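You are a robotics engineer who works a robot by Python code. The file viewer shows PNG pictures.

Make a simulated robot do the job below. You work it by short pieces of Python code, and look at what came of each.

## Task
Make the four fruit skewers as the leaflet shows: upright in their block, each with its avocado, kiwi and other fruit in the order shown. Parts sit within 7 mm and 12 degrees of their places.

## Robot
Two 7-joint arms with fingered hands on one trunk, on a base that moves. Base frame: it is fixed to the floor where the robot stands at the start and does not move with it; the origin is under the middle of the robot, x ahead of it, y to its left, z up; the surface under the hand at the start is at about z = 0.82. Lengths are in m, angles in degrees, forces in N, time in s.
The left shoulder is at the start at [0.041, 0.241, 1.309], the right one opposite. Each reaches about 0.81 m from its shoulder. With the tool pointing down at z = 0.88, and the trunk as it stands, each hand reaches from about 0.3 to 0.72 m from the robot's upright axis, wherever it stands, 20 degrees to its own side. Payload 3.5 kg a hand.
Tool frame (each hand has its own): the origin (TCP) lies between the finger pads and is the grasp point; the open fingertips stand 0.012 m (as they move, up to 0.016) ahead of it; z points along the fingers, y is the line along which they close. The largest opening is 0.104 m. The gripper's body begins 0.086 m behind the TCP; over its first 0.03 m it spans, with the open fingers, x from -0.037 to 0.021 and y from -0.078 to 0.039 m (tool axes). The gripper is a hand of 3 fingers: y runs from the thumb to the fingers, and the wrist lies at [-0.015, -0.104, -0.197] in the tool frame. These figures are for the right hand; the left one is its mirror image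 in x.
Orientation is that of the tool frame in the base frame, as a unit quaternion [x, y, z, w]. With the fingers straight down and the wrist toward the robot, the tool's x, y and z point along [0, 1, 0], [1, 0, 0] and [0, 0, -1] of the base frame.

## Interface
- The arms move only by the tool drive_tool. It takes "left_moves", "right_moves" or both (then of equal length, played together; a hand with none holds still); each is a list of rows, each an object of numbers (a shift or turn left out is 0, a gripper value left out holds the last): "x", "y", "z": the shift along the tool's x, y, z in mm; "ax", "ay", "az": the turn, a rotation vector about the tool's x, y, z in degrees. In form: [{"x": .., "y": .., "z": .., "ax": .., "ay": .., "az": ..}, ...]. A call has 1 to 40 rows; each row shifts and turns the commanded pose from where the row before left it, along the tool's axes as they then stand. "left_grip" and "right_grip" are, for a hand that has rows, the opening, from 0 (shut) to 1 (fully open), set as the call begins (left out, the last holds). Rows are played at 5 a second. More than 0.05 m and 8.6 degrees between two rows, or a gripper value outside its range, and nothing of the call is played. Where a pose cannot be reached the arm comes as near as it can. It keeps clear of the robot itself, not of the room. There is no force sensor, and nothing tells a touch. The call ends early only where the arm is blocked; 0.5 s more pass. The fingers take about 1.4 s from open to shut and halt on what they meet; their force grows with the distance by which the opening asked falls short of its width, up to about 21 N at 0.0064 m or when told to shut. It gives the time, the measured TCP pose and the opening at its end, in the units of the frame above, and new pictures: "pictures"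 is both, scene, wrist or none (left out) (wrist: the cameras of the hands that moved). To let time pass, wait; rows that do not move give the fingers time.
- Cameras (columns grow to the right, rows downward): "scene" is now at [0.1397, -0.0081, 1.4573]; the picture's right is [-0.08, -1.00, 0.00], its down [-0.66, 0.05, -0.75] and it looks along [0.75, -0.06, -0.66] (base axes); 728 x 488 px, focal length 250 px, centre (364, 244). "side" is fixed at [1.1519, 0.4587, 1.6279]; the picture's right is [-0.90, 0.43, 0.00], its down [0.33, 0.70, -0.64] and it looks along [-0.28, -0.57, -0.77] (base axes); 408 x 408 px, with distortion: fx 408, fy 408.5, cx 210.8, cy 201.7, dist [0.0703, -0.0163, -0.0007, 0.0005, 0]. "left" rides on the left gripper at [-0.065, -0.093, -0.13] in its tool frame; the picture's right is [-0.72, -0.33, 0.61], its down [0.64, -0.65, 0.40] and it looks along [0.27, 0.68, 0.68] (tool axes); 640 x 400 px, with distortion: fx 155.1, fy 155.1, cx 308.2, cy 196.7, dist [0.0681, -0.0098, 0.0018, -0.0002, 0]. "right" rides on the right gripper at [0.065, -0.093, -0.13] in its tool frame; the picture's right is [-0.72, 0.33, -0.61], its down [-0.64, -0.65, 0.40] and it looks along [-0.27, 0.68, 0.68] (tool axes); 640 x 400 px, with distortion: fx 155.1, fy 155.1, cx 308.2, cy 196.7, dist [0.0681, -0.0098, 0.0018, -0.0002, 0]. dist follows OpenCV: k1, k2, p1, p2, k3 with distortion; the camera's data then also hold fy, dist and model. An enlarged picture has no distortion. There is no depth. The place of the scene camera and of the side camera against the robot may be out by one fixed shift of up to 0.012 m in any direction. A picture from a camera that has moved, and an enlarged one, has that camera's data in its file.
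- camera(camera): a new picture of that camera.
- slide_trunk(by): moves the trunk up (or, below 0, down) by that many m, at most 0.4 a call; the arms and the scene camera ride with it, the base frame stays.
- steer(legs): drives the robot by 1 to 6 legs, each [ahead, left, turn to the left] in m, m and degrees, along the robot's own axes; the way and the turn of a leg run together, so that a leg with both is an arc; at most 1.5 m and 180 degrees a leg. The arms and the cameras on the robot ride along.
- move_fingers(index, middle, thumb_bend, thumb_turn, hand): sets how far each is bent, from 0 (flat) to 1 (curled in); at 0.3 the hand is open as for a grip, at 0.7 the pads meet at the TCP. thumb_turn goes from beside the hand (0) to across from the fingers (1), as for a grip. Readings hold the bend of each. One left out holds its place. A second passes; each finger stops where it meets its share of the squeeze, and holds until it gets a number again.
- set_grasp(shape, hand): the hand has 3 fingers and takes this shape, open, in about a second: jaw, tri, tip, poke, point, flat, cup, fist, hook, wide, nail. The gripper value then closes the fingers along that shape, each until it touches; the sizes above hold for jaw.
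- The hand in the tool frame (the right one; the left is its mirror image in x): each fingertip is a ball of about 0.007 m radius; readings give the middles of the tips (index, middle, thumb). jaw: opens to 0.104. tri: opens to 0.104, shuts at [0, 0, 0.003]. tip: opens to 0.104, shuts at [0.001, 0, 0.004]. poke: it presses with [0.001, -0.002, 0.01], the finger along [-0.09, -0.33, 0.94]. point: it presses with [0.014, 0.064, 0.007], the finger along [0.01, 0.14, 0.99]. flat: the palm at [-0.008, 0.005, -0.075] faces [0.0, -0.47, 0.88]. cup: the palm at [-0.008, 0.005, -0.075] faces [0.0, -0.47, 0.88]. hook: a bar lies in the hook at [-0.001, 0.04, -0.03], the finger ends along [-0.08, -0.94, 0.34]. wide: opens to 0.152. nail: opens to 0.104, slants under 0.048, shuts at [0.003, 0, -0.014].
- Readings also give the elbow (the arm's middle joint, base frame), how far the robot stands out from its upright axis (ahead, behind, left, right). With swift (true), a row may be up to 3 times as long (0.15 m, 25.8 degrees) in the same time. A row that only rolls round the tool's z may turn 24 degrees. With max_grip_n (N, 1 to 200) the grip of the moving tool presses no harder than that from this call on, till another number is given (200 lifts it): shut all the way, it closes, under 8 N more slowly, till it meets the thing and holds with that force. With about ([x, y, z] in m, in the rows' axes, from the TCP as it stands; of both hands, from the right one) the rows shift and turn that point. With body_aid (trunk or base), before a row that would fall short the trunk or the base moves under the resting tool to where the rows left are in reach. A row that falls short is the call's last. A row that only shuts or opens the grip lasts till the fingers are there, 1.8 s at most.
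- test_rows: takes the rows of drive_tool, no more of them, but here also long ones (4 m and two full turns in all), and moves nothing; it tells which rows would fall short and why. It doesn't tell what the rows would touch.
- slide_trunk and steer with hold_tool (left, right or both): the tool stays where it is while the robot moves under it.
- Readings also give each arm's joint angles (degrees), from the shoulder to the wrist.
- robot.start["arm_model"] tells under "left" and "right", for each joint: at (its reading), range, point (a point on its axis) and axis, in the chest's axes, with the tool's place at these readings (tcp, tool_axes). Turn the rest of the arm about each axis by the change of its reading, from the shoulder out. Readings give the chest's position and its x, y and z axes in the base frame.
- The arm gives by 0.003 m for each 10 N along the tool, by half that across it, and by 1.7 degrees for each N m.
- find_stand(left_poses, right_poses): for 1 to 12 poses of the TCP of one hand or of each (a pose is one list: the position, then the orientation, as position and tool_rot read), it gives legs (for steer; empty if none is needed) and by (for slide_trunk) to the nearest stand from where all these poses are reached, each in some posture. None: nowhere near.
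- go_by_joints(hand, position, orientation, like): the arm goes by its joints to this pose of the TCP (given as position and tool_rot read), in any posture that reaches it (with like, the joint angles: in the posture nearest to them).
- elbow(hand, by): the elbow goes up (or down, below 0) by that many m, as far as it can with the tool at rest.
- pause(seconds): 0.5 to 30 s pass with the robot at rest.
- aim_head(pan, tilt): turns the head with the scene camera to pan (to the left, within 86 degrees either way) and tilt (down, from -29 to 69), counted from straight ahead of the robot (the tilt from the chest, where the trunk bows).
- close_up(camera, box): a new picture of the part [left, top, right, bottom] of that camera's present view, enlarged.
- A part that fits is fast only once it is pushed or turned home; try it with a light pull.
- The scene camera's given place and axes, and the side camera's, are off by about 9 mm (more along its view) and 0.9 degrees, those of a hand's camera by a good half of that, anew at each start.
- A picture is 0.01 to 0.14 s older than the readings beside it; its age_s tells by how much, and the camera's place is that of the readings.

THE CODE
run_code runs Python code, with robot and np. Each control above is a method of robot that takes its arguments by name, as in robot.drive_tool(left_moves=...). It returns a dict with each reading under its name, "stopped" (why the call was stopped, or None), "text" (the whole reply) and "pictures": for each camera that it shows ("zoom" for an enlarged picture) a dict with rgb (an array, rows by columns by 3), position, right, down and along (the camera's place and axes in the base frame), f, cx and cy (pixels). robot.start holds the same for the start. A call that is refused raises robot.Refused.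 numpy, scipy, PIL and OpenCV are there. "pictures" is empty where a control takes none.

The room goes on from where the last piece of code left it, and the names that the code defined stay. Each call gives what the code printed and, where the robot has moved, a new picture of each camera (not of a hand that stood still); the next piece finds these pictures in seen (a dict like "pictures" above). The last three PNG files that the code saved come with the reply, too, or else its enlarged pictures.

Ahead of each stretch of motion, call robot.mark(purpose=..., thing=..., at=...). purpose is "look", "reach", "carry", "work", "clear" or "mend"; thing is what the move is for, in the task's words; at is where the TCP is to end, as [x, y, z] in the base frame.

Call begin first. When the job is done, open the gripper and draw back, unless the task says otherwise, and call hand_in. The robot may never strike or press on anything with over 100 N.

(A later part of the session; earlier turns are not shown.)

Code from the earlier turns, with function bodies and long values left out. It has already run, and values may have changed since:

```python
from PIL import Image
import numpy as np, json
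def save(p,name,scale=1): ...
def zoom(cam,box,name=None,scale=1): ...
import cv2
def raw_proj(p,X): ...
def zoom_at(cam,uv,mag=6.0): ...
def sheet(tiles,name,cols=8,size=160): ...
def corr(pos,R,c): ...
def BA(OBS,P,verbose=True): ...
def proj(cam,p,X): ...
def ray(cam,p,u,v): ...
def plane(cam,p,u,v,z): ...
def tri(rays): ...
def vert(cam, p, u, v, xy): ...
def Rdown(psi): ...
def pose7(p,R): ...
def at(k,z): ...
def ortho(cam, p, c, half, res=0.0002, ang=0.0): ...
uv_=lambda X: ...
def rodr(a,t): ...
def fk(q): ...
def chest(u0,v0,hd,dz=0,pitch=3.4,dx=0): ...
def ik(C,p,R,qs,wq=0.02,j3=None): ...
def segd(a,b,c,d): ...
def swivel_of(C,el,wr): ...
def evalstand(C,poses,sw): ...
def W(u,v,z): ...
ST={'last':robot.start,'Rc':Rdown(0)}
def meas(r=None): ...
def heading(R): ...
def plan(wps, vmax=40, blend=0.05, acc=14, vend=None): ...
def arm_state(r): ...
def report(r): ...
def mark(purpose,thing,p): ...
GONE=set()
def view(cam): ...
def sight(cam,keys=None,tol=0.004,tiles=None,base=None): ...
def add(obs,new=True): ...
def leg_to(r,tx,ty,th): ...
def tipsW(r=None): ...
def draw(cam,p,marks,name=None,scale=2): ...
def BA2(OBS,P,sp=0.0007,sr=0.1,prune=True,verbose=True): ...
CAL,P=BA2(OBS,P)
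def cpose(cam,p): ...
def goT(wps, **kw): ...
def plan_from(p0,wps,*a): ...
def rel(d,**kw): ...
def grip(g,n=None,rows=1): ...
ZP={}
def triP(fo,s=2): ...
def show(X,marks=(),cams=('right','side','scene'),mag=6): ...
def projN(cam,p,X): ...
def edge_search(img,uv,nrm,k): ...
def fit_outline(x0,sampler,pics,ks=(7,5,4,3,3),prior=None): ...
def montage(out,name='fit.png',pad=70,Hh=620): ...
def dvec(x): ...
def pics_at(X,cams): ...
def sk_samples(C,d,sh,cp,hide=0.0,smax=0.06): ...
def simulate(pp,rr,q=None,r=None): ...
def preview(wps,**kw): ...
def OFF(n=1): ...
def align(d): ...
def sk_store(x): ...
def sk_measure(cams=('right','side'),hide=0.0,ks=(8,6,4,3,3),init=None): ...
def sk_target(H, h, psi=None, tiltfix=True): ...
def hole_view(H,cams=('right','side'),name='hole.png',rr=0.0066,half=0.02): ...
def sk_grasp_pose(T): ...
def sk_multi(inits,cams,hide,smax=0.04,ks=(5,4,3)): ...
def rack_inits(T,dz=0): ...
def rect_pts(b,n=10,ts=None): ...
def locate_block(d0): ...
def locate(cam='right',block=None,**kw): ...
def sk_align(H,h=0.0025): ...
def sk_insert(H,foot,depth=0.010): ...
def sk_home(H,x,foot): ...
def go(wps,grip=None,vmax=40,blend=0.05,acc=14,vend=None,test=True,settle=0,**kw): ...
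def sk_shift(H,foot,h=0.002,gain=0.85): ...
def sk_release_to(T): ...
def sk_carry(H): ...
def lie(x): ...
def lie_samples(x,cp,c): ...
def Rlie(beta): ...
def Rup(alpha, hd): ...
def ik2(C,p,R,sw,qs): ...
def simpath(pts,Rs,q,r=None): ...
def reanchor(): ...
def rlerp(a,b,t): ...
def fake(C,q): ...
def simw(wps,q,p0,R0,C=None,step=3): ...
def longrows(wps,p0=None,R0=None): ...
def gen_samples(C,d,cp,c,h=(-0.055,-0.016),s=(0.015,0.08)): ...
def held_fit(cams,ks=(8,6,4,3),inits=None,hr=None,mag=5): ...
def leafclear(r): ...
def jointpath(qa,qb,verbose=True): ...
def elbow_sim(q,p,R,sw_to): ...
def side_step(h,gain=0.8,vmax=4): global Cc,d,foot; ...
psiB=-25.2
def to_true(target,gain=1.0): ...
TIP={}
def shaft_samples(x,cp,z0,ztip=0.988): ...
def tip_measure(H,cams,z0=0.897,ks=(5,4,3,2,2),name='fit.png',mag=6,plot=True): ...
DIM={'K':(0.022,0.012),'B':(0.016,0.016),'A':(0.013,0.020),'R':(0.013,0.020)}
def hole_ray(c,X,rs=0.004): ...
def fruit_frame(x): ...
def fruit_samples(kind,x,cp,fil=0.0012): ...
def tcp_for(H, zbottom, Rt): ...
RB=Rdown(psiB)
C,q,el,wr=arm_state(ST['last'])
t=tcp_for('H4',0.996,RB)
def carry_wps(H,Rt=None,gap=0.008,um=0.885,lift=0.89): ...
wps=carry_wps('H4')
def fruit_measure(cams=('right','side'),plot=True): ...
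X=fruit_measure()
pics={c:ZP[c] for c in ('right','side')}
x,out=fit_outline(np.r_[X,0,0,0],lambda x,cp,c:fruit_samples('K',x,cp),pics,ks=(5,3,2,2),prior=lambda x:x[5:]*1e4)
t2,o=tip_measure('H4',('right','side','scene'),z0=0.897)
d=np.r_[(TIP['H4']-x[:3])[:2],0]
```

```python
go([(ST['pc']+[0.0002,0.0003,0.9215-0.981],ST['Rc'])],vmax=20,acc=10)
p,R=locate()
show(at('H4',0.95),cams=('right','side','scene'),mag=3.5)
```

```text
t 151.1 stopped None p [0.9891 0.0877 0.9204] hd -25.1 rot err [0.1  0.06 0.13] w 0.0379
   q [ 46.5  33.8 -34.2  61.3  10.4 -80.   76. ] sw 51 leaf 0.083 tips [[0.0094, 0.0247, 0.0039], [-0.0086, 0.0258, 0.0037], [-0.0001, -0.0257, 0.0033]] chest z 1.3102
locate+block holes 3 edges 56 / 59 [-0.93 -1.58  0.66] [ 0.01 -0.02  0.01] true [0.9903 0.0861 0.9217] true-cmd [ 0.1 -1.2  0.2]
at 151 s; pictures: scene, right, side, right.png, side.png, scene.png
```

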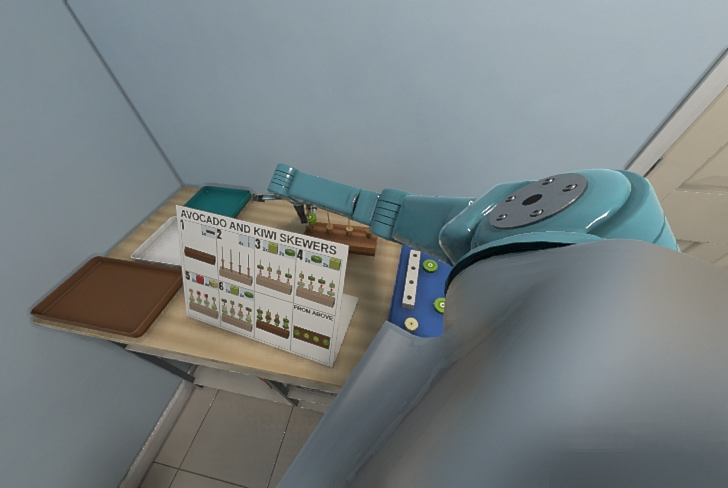

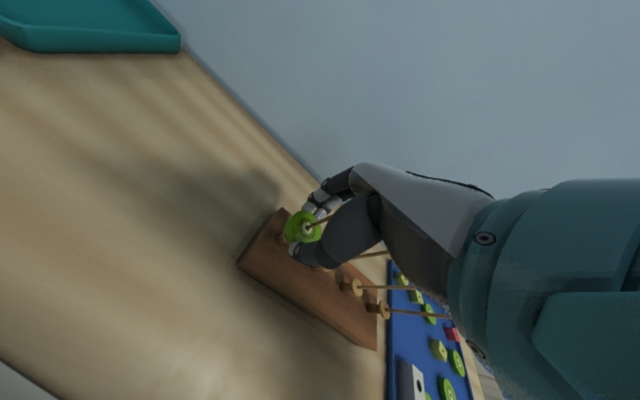

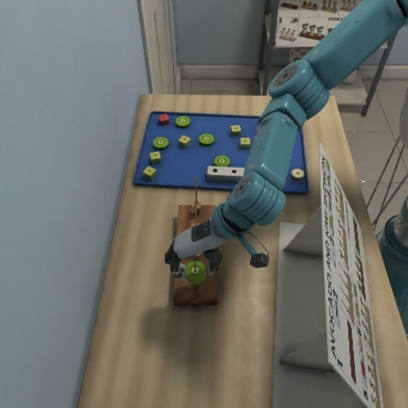

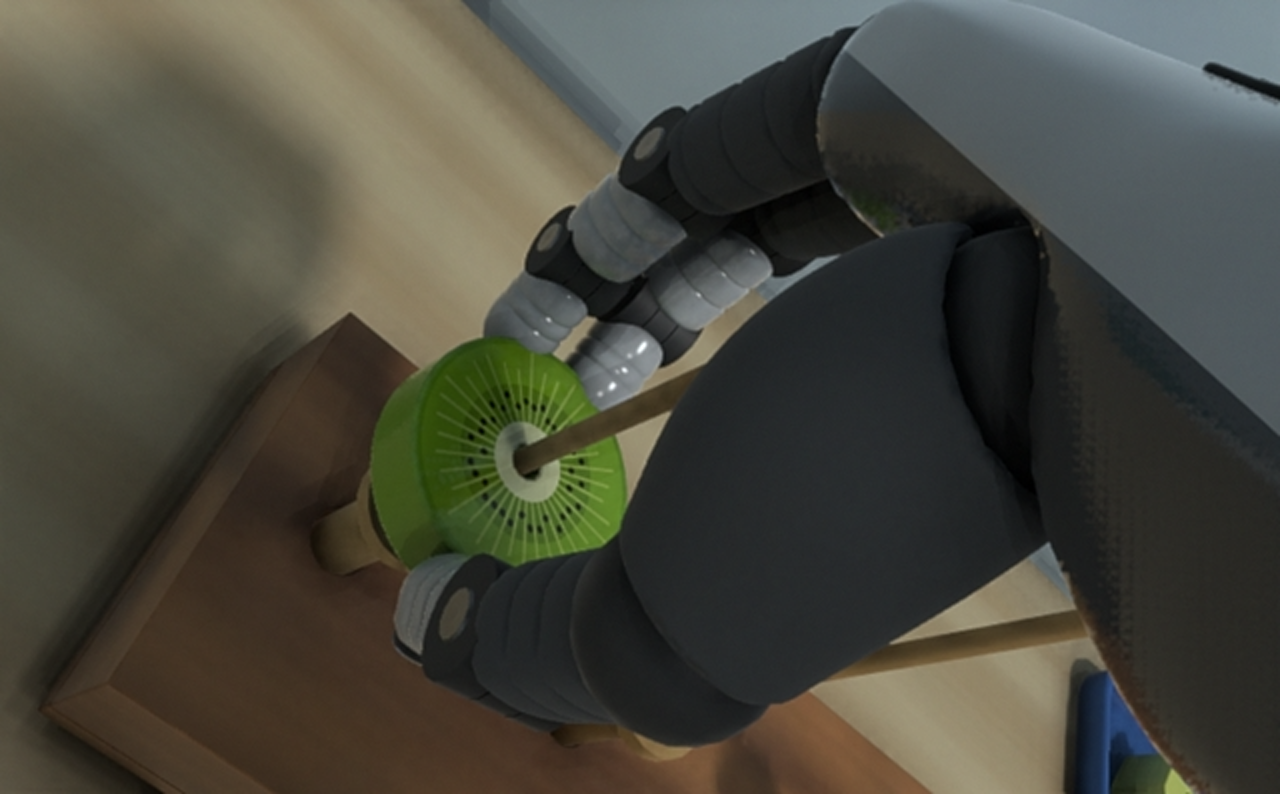

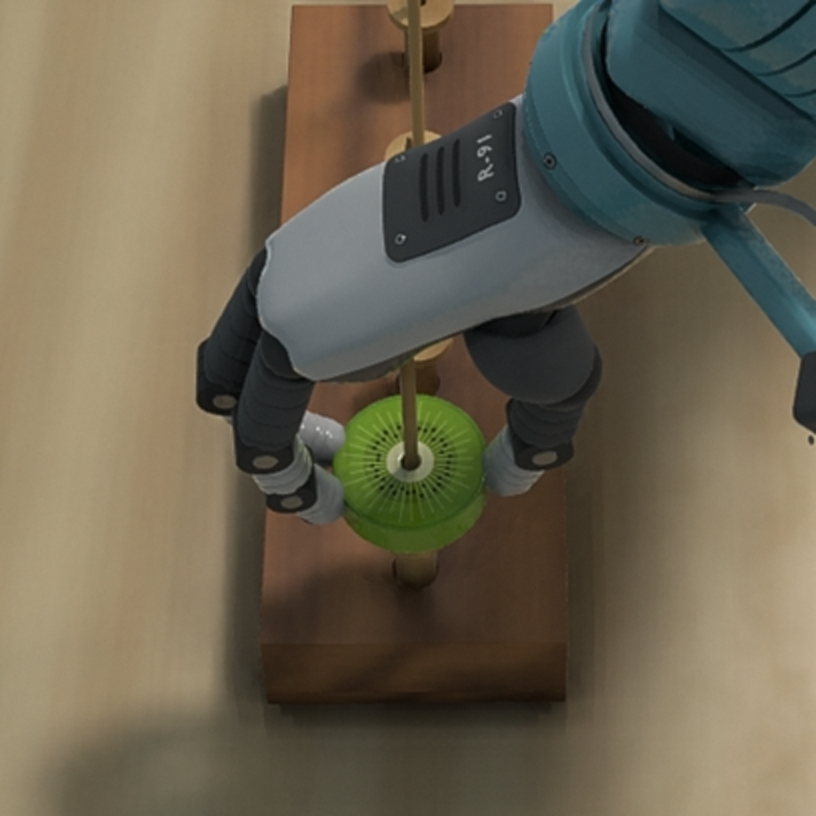

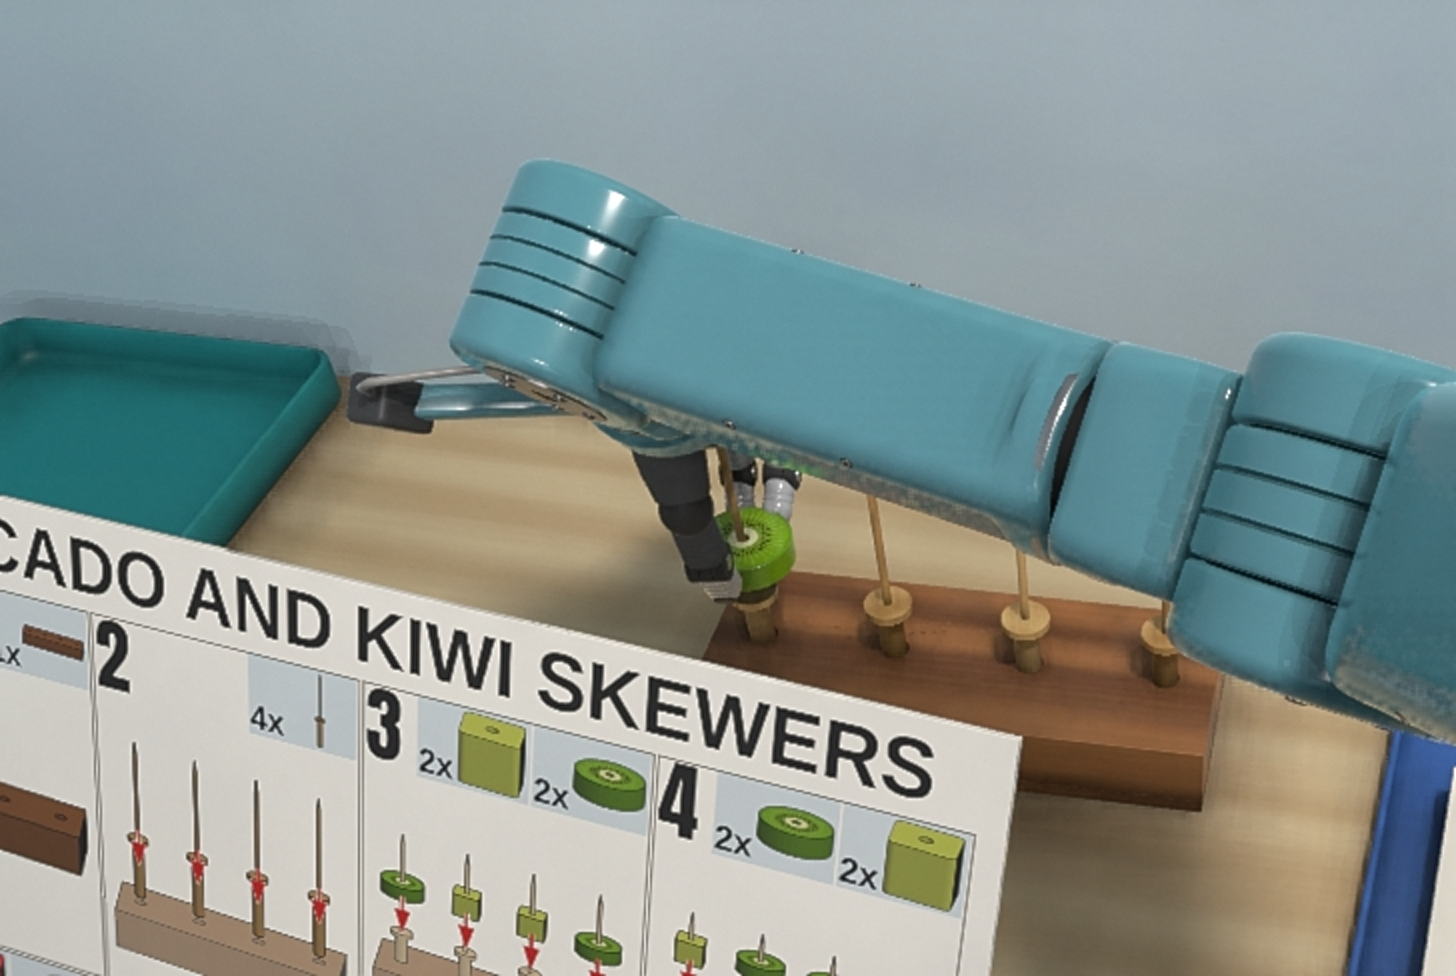

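```python
def tray_top(grasps,name='tray.png',z=0.832):
    b=view('side'); c=W(0.80,0.11,z); res=0.0004
    p=zoom('side',[120,95,320,215]) 
    im=ortho('side',p,c,(0.26,0.17),res,ang=-29)
    def px(X):
        u,v,_=uv_(X); return (int(round((0.11+0.17-v)/res)),int(round((0.80+0.26-u)/res)))
    im=np.ascontiguousarray(im)
    for k,psi,op in grasps:
        R=Rdown(psi)
        for x_,sg in ((0.0087,1),(-0.009,1),(0,-1)):
            cv2.circle(im,px(P[k]+R@np.array([x_,sg*(op/2+0.0075),0])),int(0.008/res),(255,0,255),1)
        cv2.putText(im,k,px(P[k]),0,0.6,(255,255,255),2)
    Image.fromarray(np.rot90(im)).save(name)
tray_top([('A3',-56.3,0.038),('A2',-11.6,0.038),('A1',-58.2,0.038),('R1',-3.8,0.038),('K1',-40,0.056),('K2',-25,0.056),('K3',-25,0.056),('A4',-14.4,0.038),('A5',-25.1,0.038),('K5',-29,0.056)])
```

```text
at 151 s; pictures: tray.png
```

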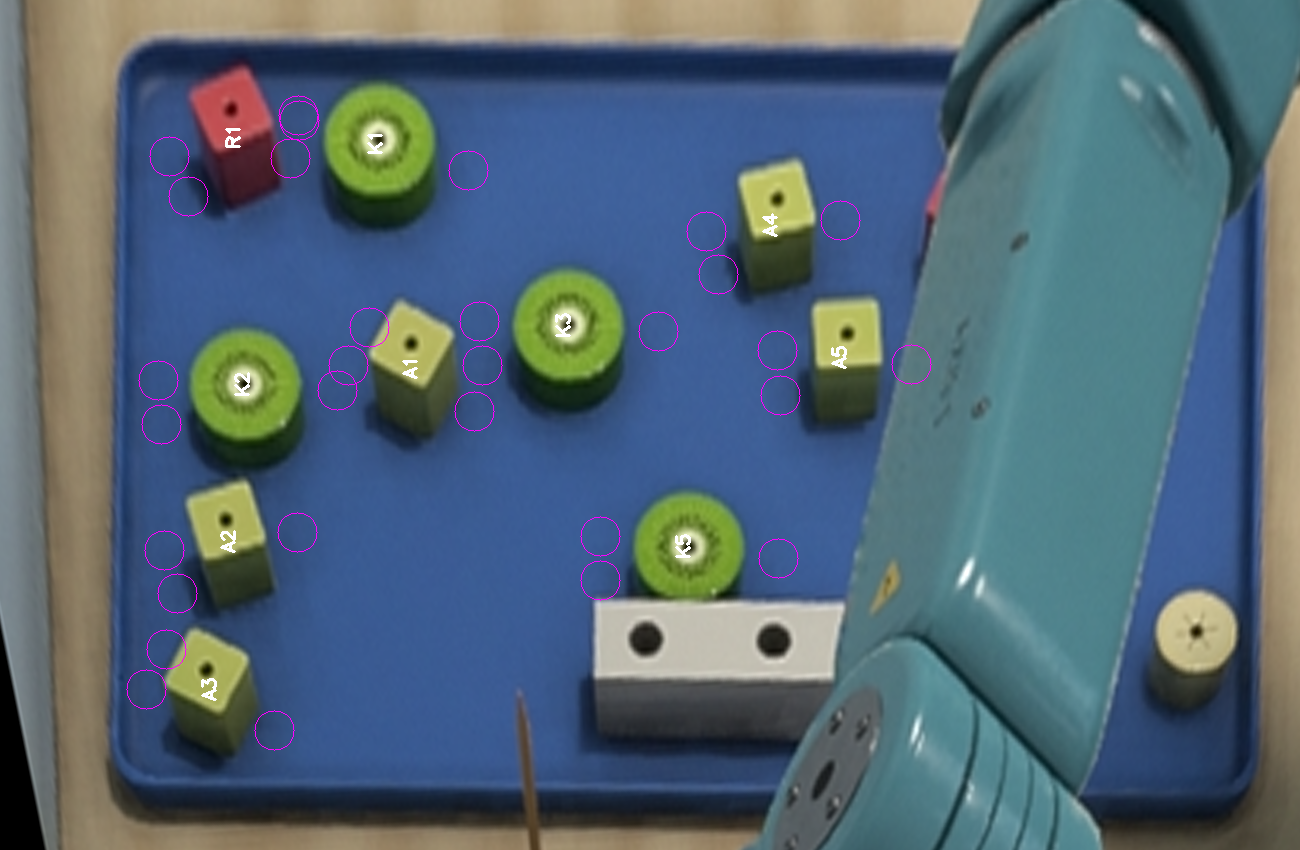

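```python
GZ={'K':0.8378,'B':0.8395,'A':0.8425,'R':0.8425}
OPEN={'K':0.55,'B':0.43,'A':0.365,'R':0.365}
OFFT=np.array([0.0012,0.0003,0.0003])
def reach_wps(k,psi,um=0.885,zc=1.018,zh=0.90):
    Rt=Rdown(psi); p0=ST['pc']; t=at(k,GZ[k[0]])-OFFT; u0,v0,_=uv_(p0)
    w=[(np.r_[p0[:2],zc+0.012],ST['Rc'],0.018)]
    if v0>0.4: w.append((W(um,0.32,zc),rlerp(ST['Rc'],Rt,0.4),0.05))
    u,v,_=uv_(t)
    w+=[(np.r_[t[:2],0.97 if v>0.15 else 0.94],Rt,0.06),(t,Rt)]
    return w
for k in ['A1','A2','A3','A4','K1','K2','K3','R1']: print(k,uv_(P[k]).round(4))
wps=reach_wps('A3',-56.3)
C,q,el,wr=arm_state(ST['last']); o=simw(wps,q,ST['pc'],ST['Rc'],step=1)
rows,Rn,pp,rr=plan_from(ST['pc'],wps,40,0.05,14,8); print(robot.test_rows(right_moves=rows)['text'])
for a in pp[:8]: print(uv_(a).round(4))
```

```text
A1 [0.8936 0.0918 0.8448]
A2 [0.9665 0.1612 0.8449]
A3 [0.9741 0.2202 0.8448]
A4 [0.7495 0.0349 0.8448]
K1 [0.9076 0.0018 0.8368]
K2 [0.9608 0.099  0.8369]
K3 [0.8323 0.0754 0.8368]
R1 [ 0.9645 -0.0005  0.8448]
0 [0.82 0.56 0.93] [ 47.  34. -34.  63.  11. -82.  76.] 51 0.086
1 [0.82 0.56 0.95] [ 47.  35. -33.  66.  11. -84.  75.] 50 0.093
2 [0.82 0.56 0.97] [ 49.  37. -33.  69.  12. -88.  74.] 50 0.104
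3 [0.82 0.56 1.01] [ 51.  38. -32.  72.  14. -93.  72.] 49 0.119
4 [0.83 0.54 1.03] [ 50.  41. -30.  78.  15. -97.  72.] 50 0.135
5 [0.84 0.5  1.03] [ 44.  46. -27.  84.  18. -98.  74.] 53 0.149
6 [0.85 0.47 1.03] [ 39.  51. -24.  89.  20. -99.  76.] 56 0.164
7 [0.86 0.43 1.02] [ 32.  56. -19.  94.  23. -98.  78.] 60 0.18
8 [0.86 0.4  1.02] [ 24.  61. -14.  97.  27. -97.  80.] 65 0.196
9 [0.87 0.36 1.02] [ 14.  67.  -8. 100.  31. -94.  84.] 71 0.211
10 [0.89 0.33 1.02] [  2.  71.   0. 101.  34. -90.  86.] 77 0.226
11 [0.9  0.3  1.01] [ -8.  72.   8.  98.  35. -87.  88.] 79 0.241
12 [0.93 0.27 1.  ] [-11.  71.  12.  93.  35. -85.  88.] 79 0.257
13 [0.95 0.25 0.98] [-11.  70.  12.  87.  34. -83.  88.] 79 0.274
14 [0.96 0.23 0.96] [ -6.  68.   7.  80.  32. -81.  89.] 79 0.281
15 [0.97 0.22 0.93] [ -3.  66.   3.  74.  30. -75.  88.] 78 0.279
16 [0.97 0.22 0.89] [  1.  62.  -1.  68.  26. -71.  87.] 77 0.27
17 [0.97 0.22 0.86] [  5.  59.  -4.  63.  24. -68.  87.] 75 0.262
18 [0.97 0.22 0.85] [  7.  57.  -6.  59.  22. -65.  87.] 74 0.256
19 [0.97 0.22 0.84] [  8.  56.  -6.  57.  22. -64.  87.] 74 0.254
19 [0.97 0.22 0.84] [  8.  56.  -6.  57.  22. -64.  87.] 74 0.254
every row is in reach
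right fingertips at the last pose, as now bent (base frame): [[0.979, -0.295, 0.837], [0.964, -0.305, 0.837], [0.943, -0.258, 0.839]]
[0.8237 0.5564 0.9215]
[0.8237 0.5564 0.9308]
[0.8237 0.5564 0.9532]
[0.8237 0.5564 0.9886]
[0.8251 0.5511 1.0261]
[0.8347 0.5139 1.0278]
[0.8445 0.4761 1.0259]
[0.8543 0.4383 1.024 ]
at 151 s; pictures: scene, side
```

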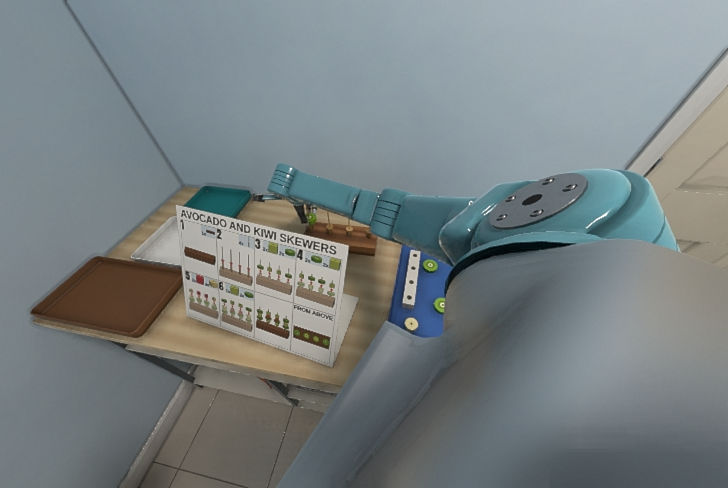

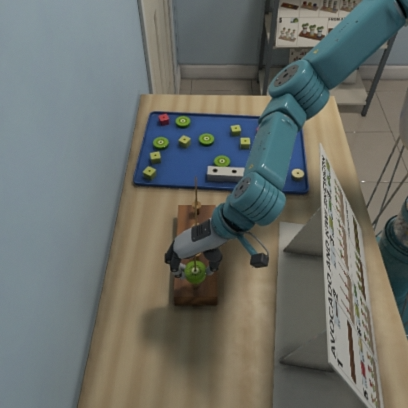

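```python
mark('clear','kiwi slice',ST['pc'])
grip(0.52)
mark('reach','avocado cube',at('A3',GZ['A']))
wps=reach_wps('A3',-56.3); wps[-1]=(wps[-1][0]+[0,0,0.03],wps[-1][1])
go(wps,grip=OPEN['A'],settle=1)
p,R=locate(block=False)
show(P['A3'],cams=('right','side'),mag=3.5)
b=view('scene'); save(zoom_at('scene',proj('scene',b,at('H3',0.92)),5),'scene.png',2)
```

```text
t 152.5 stopped None p [0.9894 0.0882 0.9207] hd -24.9 rot err [ 0.06 -0.1   0.29] w 0.0517
   q [ 46.6  33.7 -34.2  61.2  10.4 -80.   76. ] sw 51 leaf 0.082 tips [[0.0091, 0.0333, 0.0037], [-0.0095, 0.034, 0.0035], [-0.0009, -0.0336, 0.0033]] chest z 1.3102
t 156.5 stopped None p [ 0.9554 -0.2791  0.8724] hd -56.3 rot err [-0.14  0.08  0.02] w 0.0388
   q [  3.1  58.7  -1.7  64.9  23.4 -69.4  86.7] sw 74 leaf 0.262 tips [[0.0088, 0.0255, 0.0039], [-0.0091, 0.0258, 0.0044], [-0.0003, -0.0273, 0.0027]] chest z 1.3101
locate right 5 [ 0.69 -0.24 -0.27] [ 0.04 -0.01  0.11] max 0.30
   true [ 0.9557 -0.2799  0.8736] true-cmd [-1.9  0.   1.4] rot [-0.07 -0.08 -0.02]
at 157 s; pictures: scene, right, side, right.png, side.png, scene.png
```

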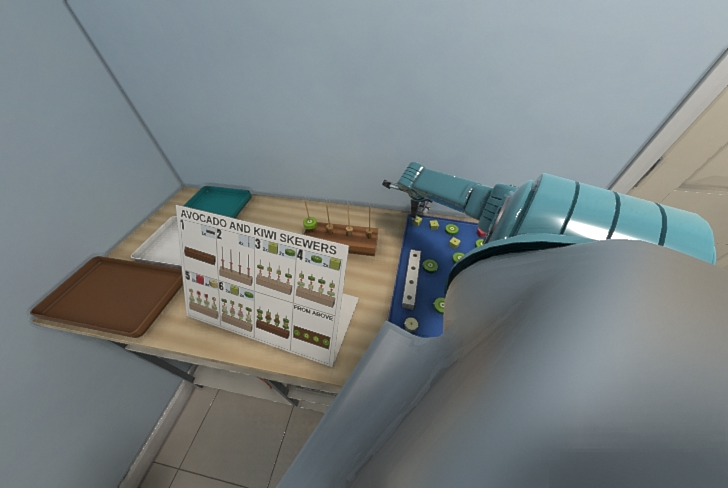

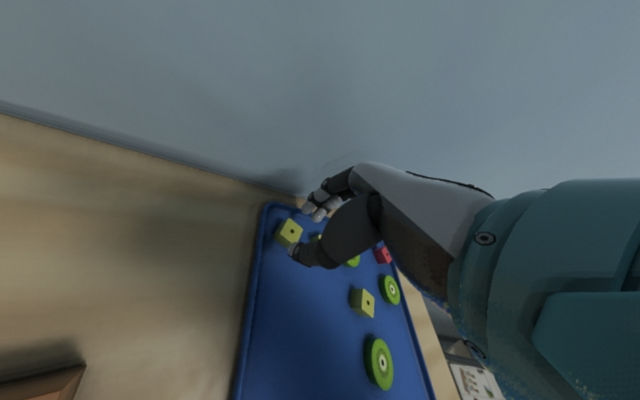

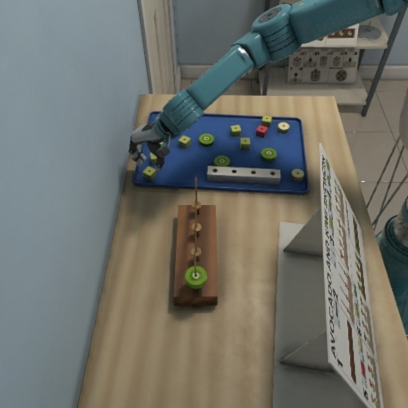

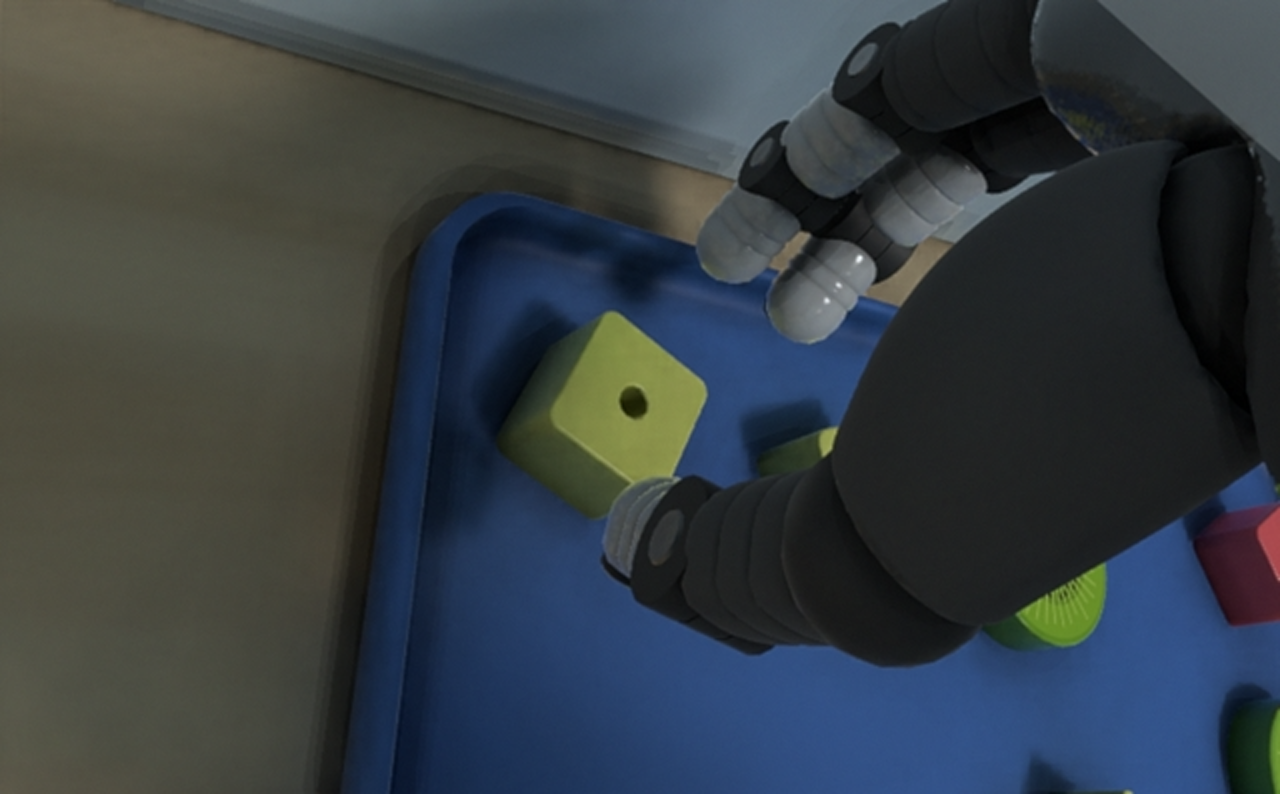

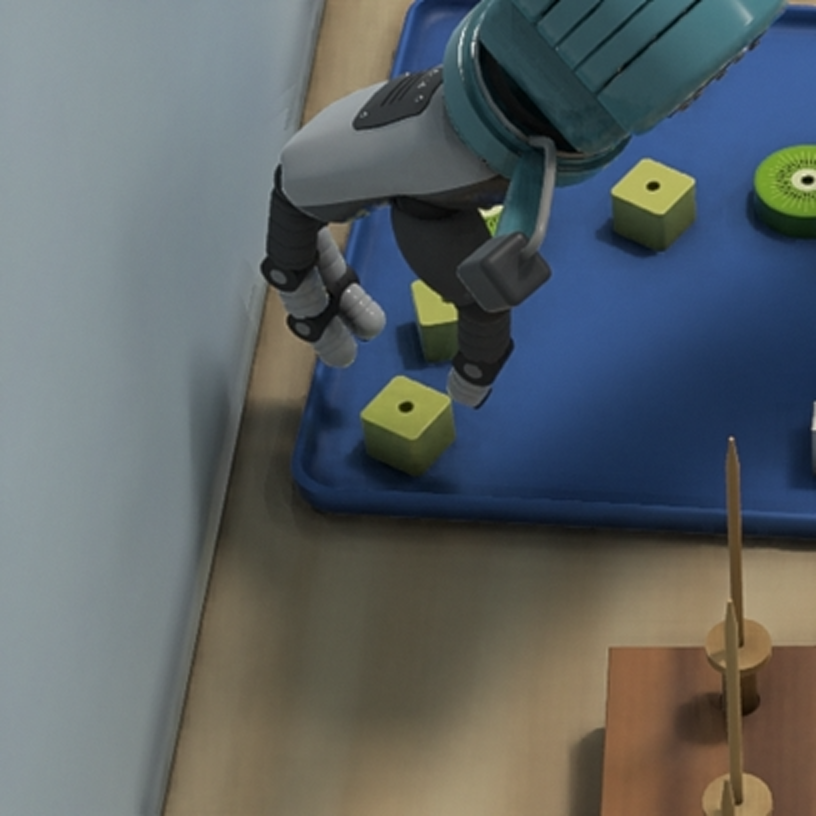

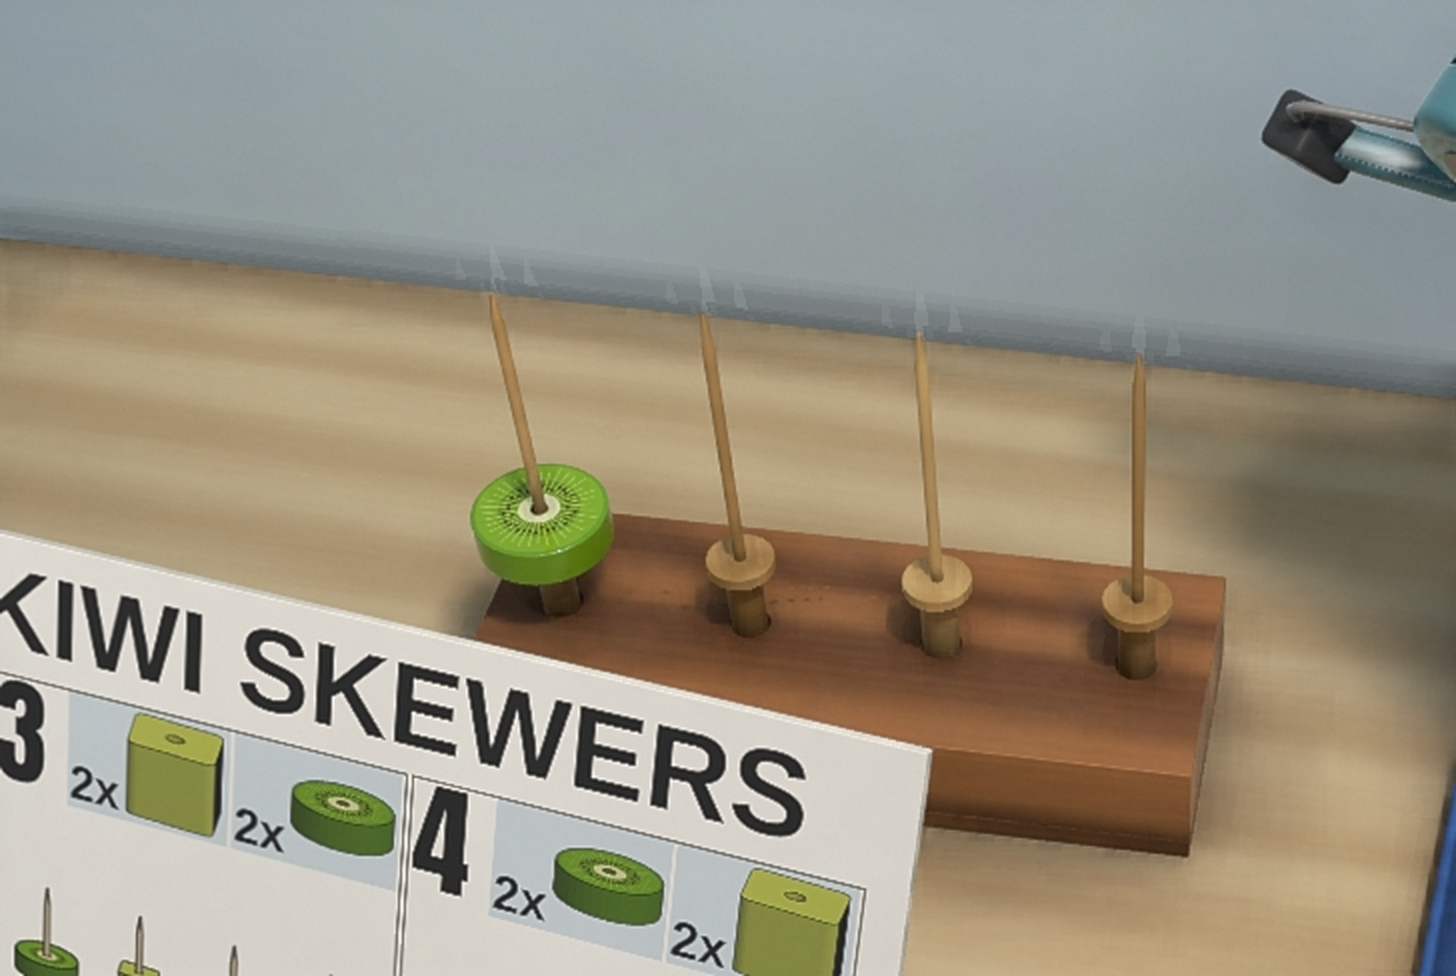

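```python
_fs_disc=fruit_samples
def fruit_samples(kind,x,cp,fil=0.0012):
    if kind in 'KB': return _fs_disc(kind,x,cp,fil)
    r,h=DIM[kind]; C=x[:3]; n,e1,e2=fruit_frame(x); X=[];T=[]; fil=0.0008
    for a in np.linspace(0,2*np.pi,16,endpoint=False):
        X.append(C+0.00285*(e1*np.cos(a)+e2*np.sin(a))); T.append(-e1*np.sin(a)+e2*np.cos(a))
    for o,t in ((e1,e2),(e2,e1),(-e1,e2),(-e2,e1)):
        front=(cp-C-o*r)@o>0
        for s in np.linspace(-0.0095,0.0095,9):
            X.append(C+o*(r-0.0003)-n*0.0003+t*s); T.append(t)
            if front: X.append(C+o*(r-0.0003)-n*(h-0.0003)+t*s); T.append(t)
    rc=0.0025
    for s1 in (1,-1):
        for s2 in (1,-1):
            f1=(cp-C-s1*e1*r)@(s1*e1)>0; f2=(cp-C-s2*e2*r)@(s2*e2)>0
            if f1!=f2:
                c=C+(s1*e1+s2*e2)*(r-rc); w=cp-c; s=np.cross(n,w); s/=np.linalg.norm(s)
                if s@(s1*e1+s2*e2)<0: s=-s
                for z in np.linspace(0.003,h-0.003,7): X.append(c+s*rc-n*z); T.append(n)
    return np.array(X),np.array(T)
def fruit_fit(X0,kind,yaw,cams=('right','side'),ks=(4,3,2,2),name='fit2.png',tiltprior=3.0,zprior=None):
    pics={c:zoom_at(c,proj(c,view(c),X0-[0,0,0.005]),6) for c in cams}
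    cp0={c:cpose(c,p)[0] for c,p in pics.items()}
    x0=np.r_[X0,0,0,np.radians(yaw)/10]
    def smp(x,cp,c):
        if kind in 'KB': return fruit_samples(kind,x,cp)
        # keep the same sample set as at the start
        Xs,Ts=fruit_samples(kind,x0,cp); n0,a0,b0=fruit_frame(x0); n,a,b=fruit_frame(x)
        M=np.c_[a,b,n]@np.c_[a0,b0,n0].T
        return (Xs-x0[:3])@M.T+x[:3],Ts@M.T
    def pri(x):
        r=list(np.degrees(x[3:5]*10)/tiltprior)
        if kind in 'KB': r.append((x[5]-x0[5])*1e4)
        if zprior is not None: r+=[(x[2]-zprior)/0.0001]*3
        return np.array(r)
    x,out=fit_outline(x0,smp,pics,ks=ks,prior=pri)
    print('fit',x[:3],'tilt',np.degrees(x[3:5]*10).round(1),'yaw %.1f'%np.degrees(x[5]*10),[(o[0],int(o[3]),o[4]) for o in out])
    if name: montage(out,name,Hh=520,pad=110)
    return x
def grasp(k,n=5):
    go([(to_true(at(k,GZ[k[0]]),gain=np.array([0.8,0.8,1])),ST['Rc'])],vend=8)
    GONE.add(k); grip(0.0,n=n); ST['kind']=k[0]; ST['key']=k
    return held(k)
def held(k):
    p,R=locate(block=False)
    h=hole_ray('right',P[k]); X=plane('right',ZP['right'],*h[1],P[k][2]); print('hole',X,'moved',((X-P[k])*1000).round(1),h[2:])
    x=fruit_fit(X,k[0],heading(R),zprior=P[k][2])
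    ST['hole']=R.T@(X-p); ST['dyaw']=np.degrees(x[5]*10)-heading(R); print('in tool',(ST['hole']*1000).round(1),'dyaw %.1f'%ST['dyaw'])
grasp('A3')
```

```text
t 157.7 stopped None p [ 0.9594 -0.2801  0.8406] hd -56.3 rot err [-0.14  0.08  0.02] w 0.0388
   q [  9.4  54.5  -5.3  55.6  19.8 -64.1  85. ] sw 71 leaf 0.250 tips [[0.0088, 0.0255, 0.0039], [-0.0091, 0.0258, 0.0044], [-0.0003, -0.0273, 0.0027]] chest z 1.3101
t 159.2 stopped None p [ 0.9592 -0.28    0.8407] hd -56.3 rot err [-0.14  0.08  0.02] w 0.02
   q [  9.3  54.5  -5.2  55.7  19.8 -64.2  85.1] sw 71 leaf 0.250 tips [[0.009, 0.0156, 0.0041], [-0.0093, 0.0158, 0.0044], [0.0006, -0.0208, 0.0029]] chest z 1.3101
locate right 4 [-0.88 -1.13  0.78] [-0.06 -0.02 -0.03] max 0.19
   true [ 0.9606 -0.2797  0.8424] true-cmd [0.5 0.  1.3] rot [-0.02 -0.07  0.04]
hole [ 0.9577 -0.2782  0.8448] moved [-1.1  1.4  0. ] (np.float64(0.45218961053074747), np.float64(0.8908795300545688))
fit [ 0.9578 -0.2785  0.8449] tilt [-0.   1.2] yaw -56.6 [('right', 45, 84), ('side', 61, 84)]
in tool [-1.5 -2.8 -2.4] dyaw -0.3
at 159 s; pictures: scene, right, side, fit2.png
```

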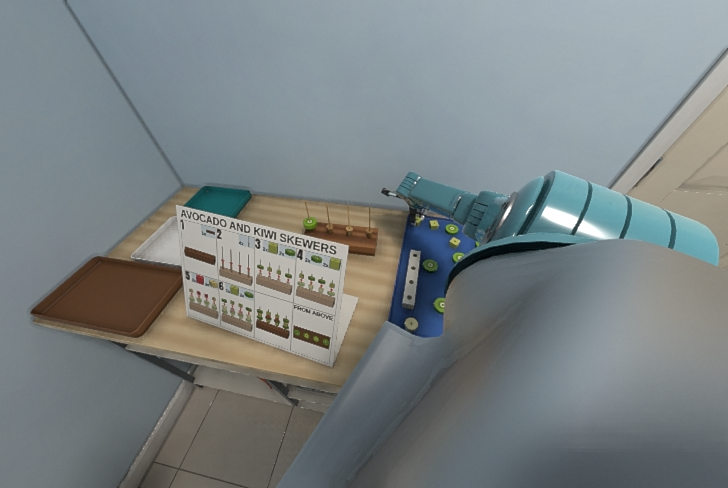

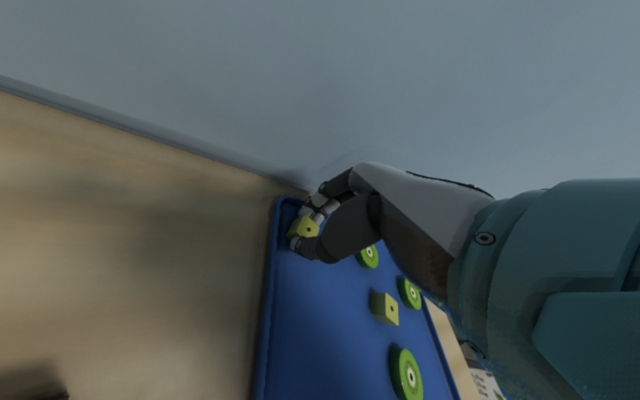

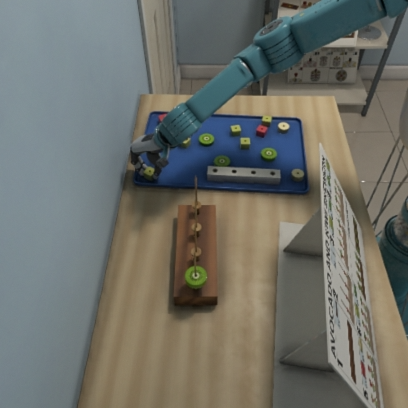

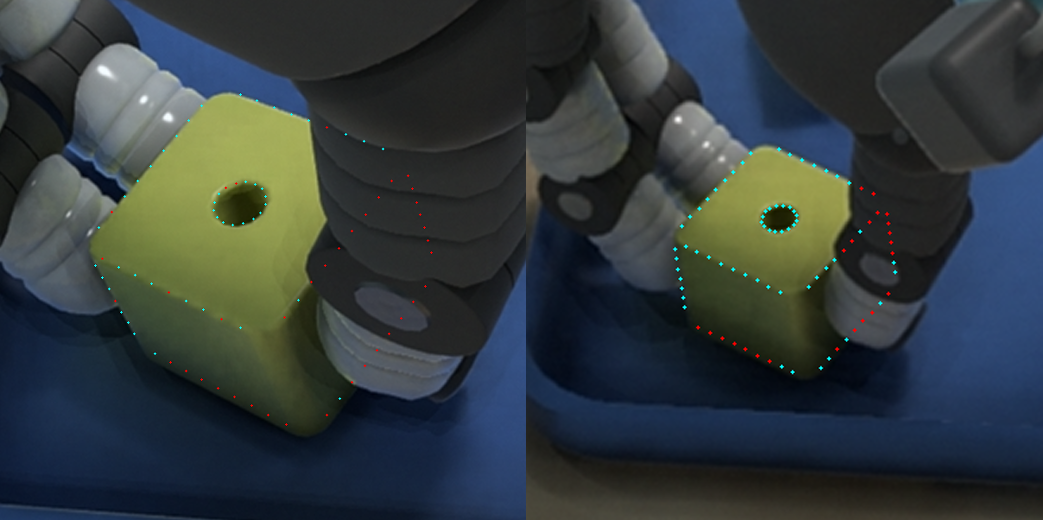

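```python
def carry(H,psi=psiB,**kw):
    Rt=Rdown(psi); wps=carry_wps(H,Rt,**kw)
    o=preview(wps+[(at(H,0.92),Rt)])
    assert o[-1][1]<100 and min(x[2] for x in o)>0.074
    mark('carry',NAME[ST['kind']],at(H,relz(H)))
    go(wps,settle=1); return hover(H)
def hover(H):
    p,R=locate(); X=fruit_measure()
    x=fruit_fit(X,ST['kind'],heading(R)+ST['dyaw']); n=fruit_frame(x)[0]
    ST['hole']=R.T@(X-p); ST['bot']=X-n*DIM[ST['kind']][1]; ST['top']=X; ST['fx']=x
    print('underside hole',ST['bot'],'tip-bot',((TIP[H]-ST['bot'])*1000).round(1),'tip-top',((TIP[H]-X)*1000).round(1)[:2])
NAME={'K':'kiwi slice','A':'avocado cube','B':'banana slice','R':'watermelon cube'}
STACK={'H1':0.890,'H2':0.890,'H3':0.890,'H4':0.902}
def relz(H):
    return max(0.9215,STACK[H]+DIM[ST['kind']][1]+ST['hole'][2]+0.0012)
carry('H3')
```

```text
end q [ 34.  45. -30.  79.  15. -83.  79.] sw 58 min leaf 0.109 limit margin 18
t 162.5 stopped None p [0.9643 0.0304 1.0135] hd -25.3 rot err [-0.03  0.25 -0.12] w 0.0212
   q [ 41.2  48.8 -28.   87.6  20.2 -96.   74.9] sw 56 leaf 0.149 tips [[0.009, 0.0156, 0.0041], [-0.0093, 0.0158, 0.0044], [0.0008, -0.0212, 0.0033]] chest z 1.3102
locate+block holes 7 edges 56 / 65 [-0.15 -0.69  0.73] [-0.03  0.01 -0.03] true [0.9648 0.0285 1.015 ] true-cmd [-0.5 -0.4  1.7]
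{'right': (np.float64(0.51), np.float64(0.86)), 'side': (np.float64(0.59), np.float64(0.93))}
hole [0.9615 0.0282 1.0173] [0.01, 0.01] in tool [-1.65 -2.88 -2.35] was [-1.54 -2.81 -2.4 ]
fit [0.9615 0.0281 1.0177] tilt [-0.1 -2. ] yaw -24.2 [('right', 34, 84), ('side', 66, 84)]
underside hole [0.9616 0.0289 0.9973] tip-bot [ 1.  -0.5 -9.3] tip-top [1.1 0.2]
at 162 s; pictures: scene, right, side, fit2.png
```

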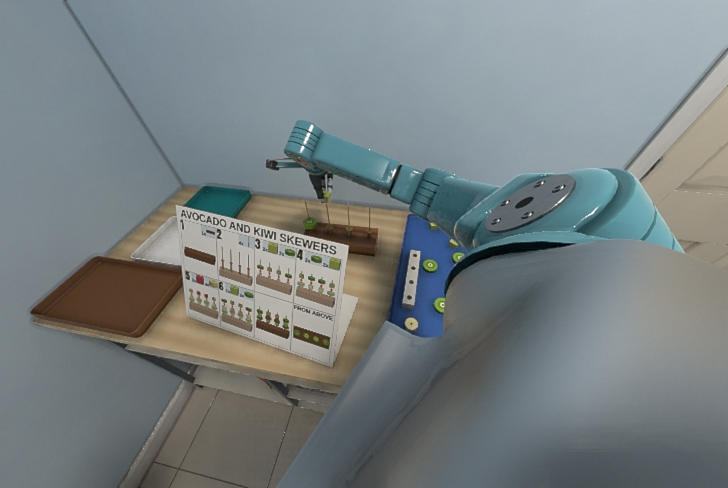

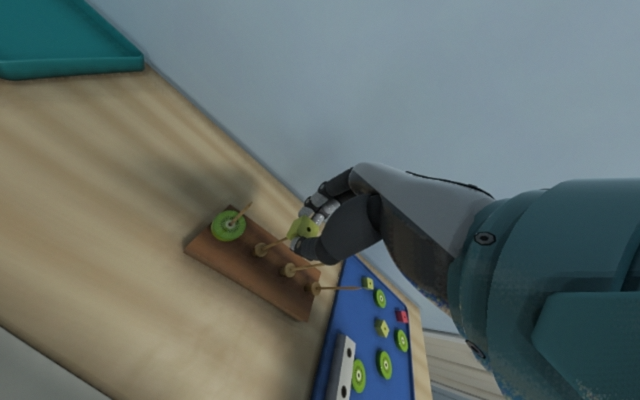

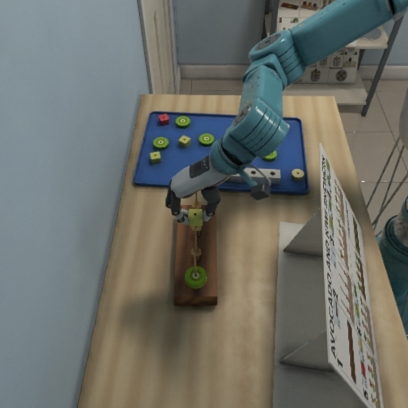

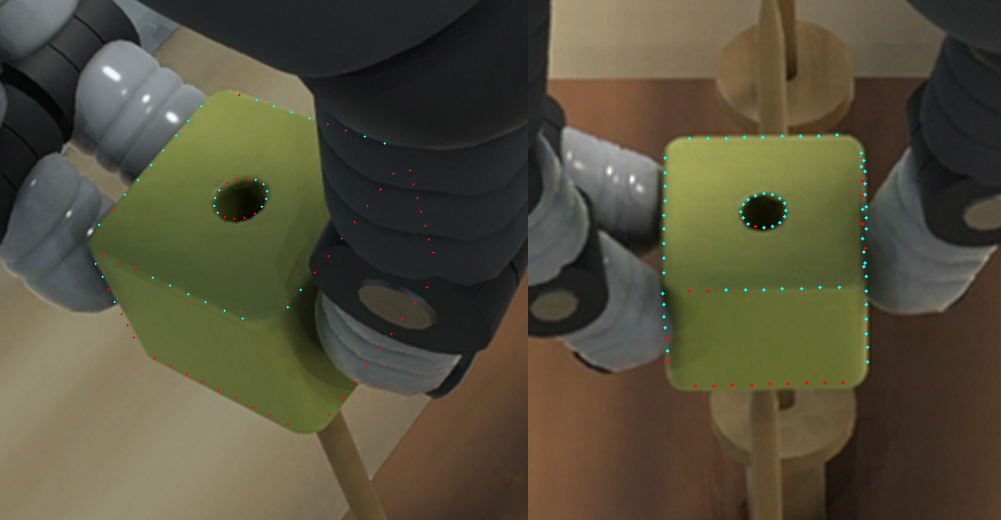

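```python
def thread(H,bias=(0.0003,0.0004),zend=None):
    p,R=ST['true']; aim=0.5*(ST['bot']+ST['top']); d=(TIP[H]-aim)[:2]+bias
    D=p[2]-(zend or relz(H)); steps=[0.003,0.005,0.006,0.007]
    rest=D-sum(steps)
    if rest>0:
        n=int(np.ceil(rest/0.0125)); w=np.sin(np.pi*(np.arange(n)+1.0)/(n+0.6))**0.8; steps+=list(rest*w/w.sum())
    else: steps=list(np.array(steps)*D/sum(steps))
    lean=(P[H]-TIP[H])[:2]/0.13
    rows=[]; tot=np.zeros(3)
    for i,s in enumerate(steps):
        v=np.r_[d*(0.75 if i==0 else 0.25 if i==1 else 0)+(lean*s if i>=4 else 0),-s]; tot+=v; l=ST['Rc'].T@v*1000
        rows.append(dict(x=round(float(l[0]),3),y=round(float(l[1]),3),z=round(float(l[2]),3)))
    t=robot.test_rows(right_moves=rows); assert 'every row is in reach' in t['text'],t['text']
    mark('work',NAME[ST['kind']],ST['pc']+tot)
    r=robot.drive_tool(right_moves=rows); ST['pc']=ST['pc']+tot; report(r); assert not r['stopped']
    p,R=locate(); look2(p+R@ST['hole'])
def look2(X,name='look.png',cams=('right','side','scene'),half=0.04):
    ims=[]
    for c in cams:
        b=view(c); pos,R=cpose(c,b); p=zoom_at(c,proj(c,b,X),4 if c=='right' else 5); uv=proj(c,p,X); s=240/(half*p['f']/((X-pos)@R[:,2]))
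        M=np.array([[s,0,239.5-s*(uv[0]-0.5)],[0,s,239.5-s*(uv[1]-0.5)]])
        t=cv2.warpAffine((255*(p['rgb']/255.)**0.8).astype(np.uint8),M,(480,480),flags=cv2.INTER_CUBIC)
        ims.append(np.ascontiguousarray(np.rot90(t)) if c=='right' else t)
    Image.fromarray(np.hstack(ims)).save(name)
thread('H3')
```

```text
t 164.8 stopped None p [0.9665 0.0306 0.9183] hd -25.2 rot err [ 0.16 -0.04  0.04] w 0.0212
   q [ 35.2  43.7 -30.   77.1  14.6 -82.7  78.3] sw 57 leaf 0.108 tips [[0.009, 0.0156, 0.0041], [-0.0093, 0.0158, 0.0044], [0.0008, -0.0212, 0.0033]] chest z 1.3102
locate+block holes 3 edges 52 / 57 [-0.1 -0.6 -1.1] [-0.    0.02  0.06] true [0.9671 0.0289 0.92  ] true-cmd [ 0.3 -0.1  0.2]
at 165 s; pictures: scene, right, side, look.png
```

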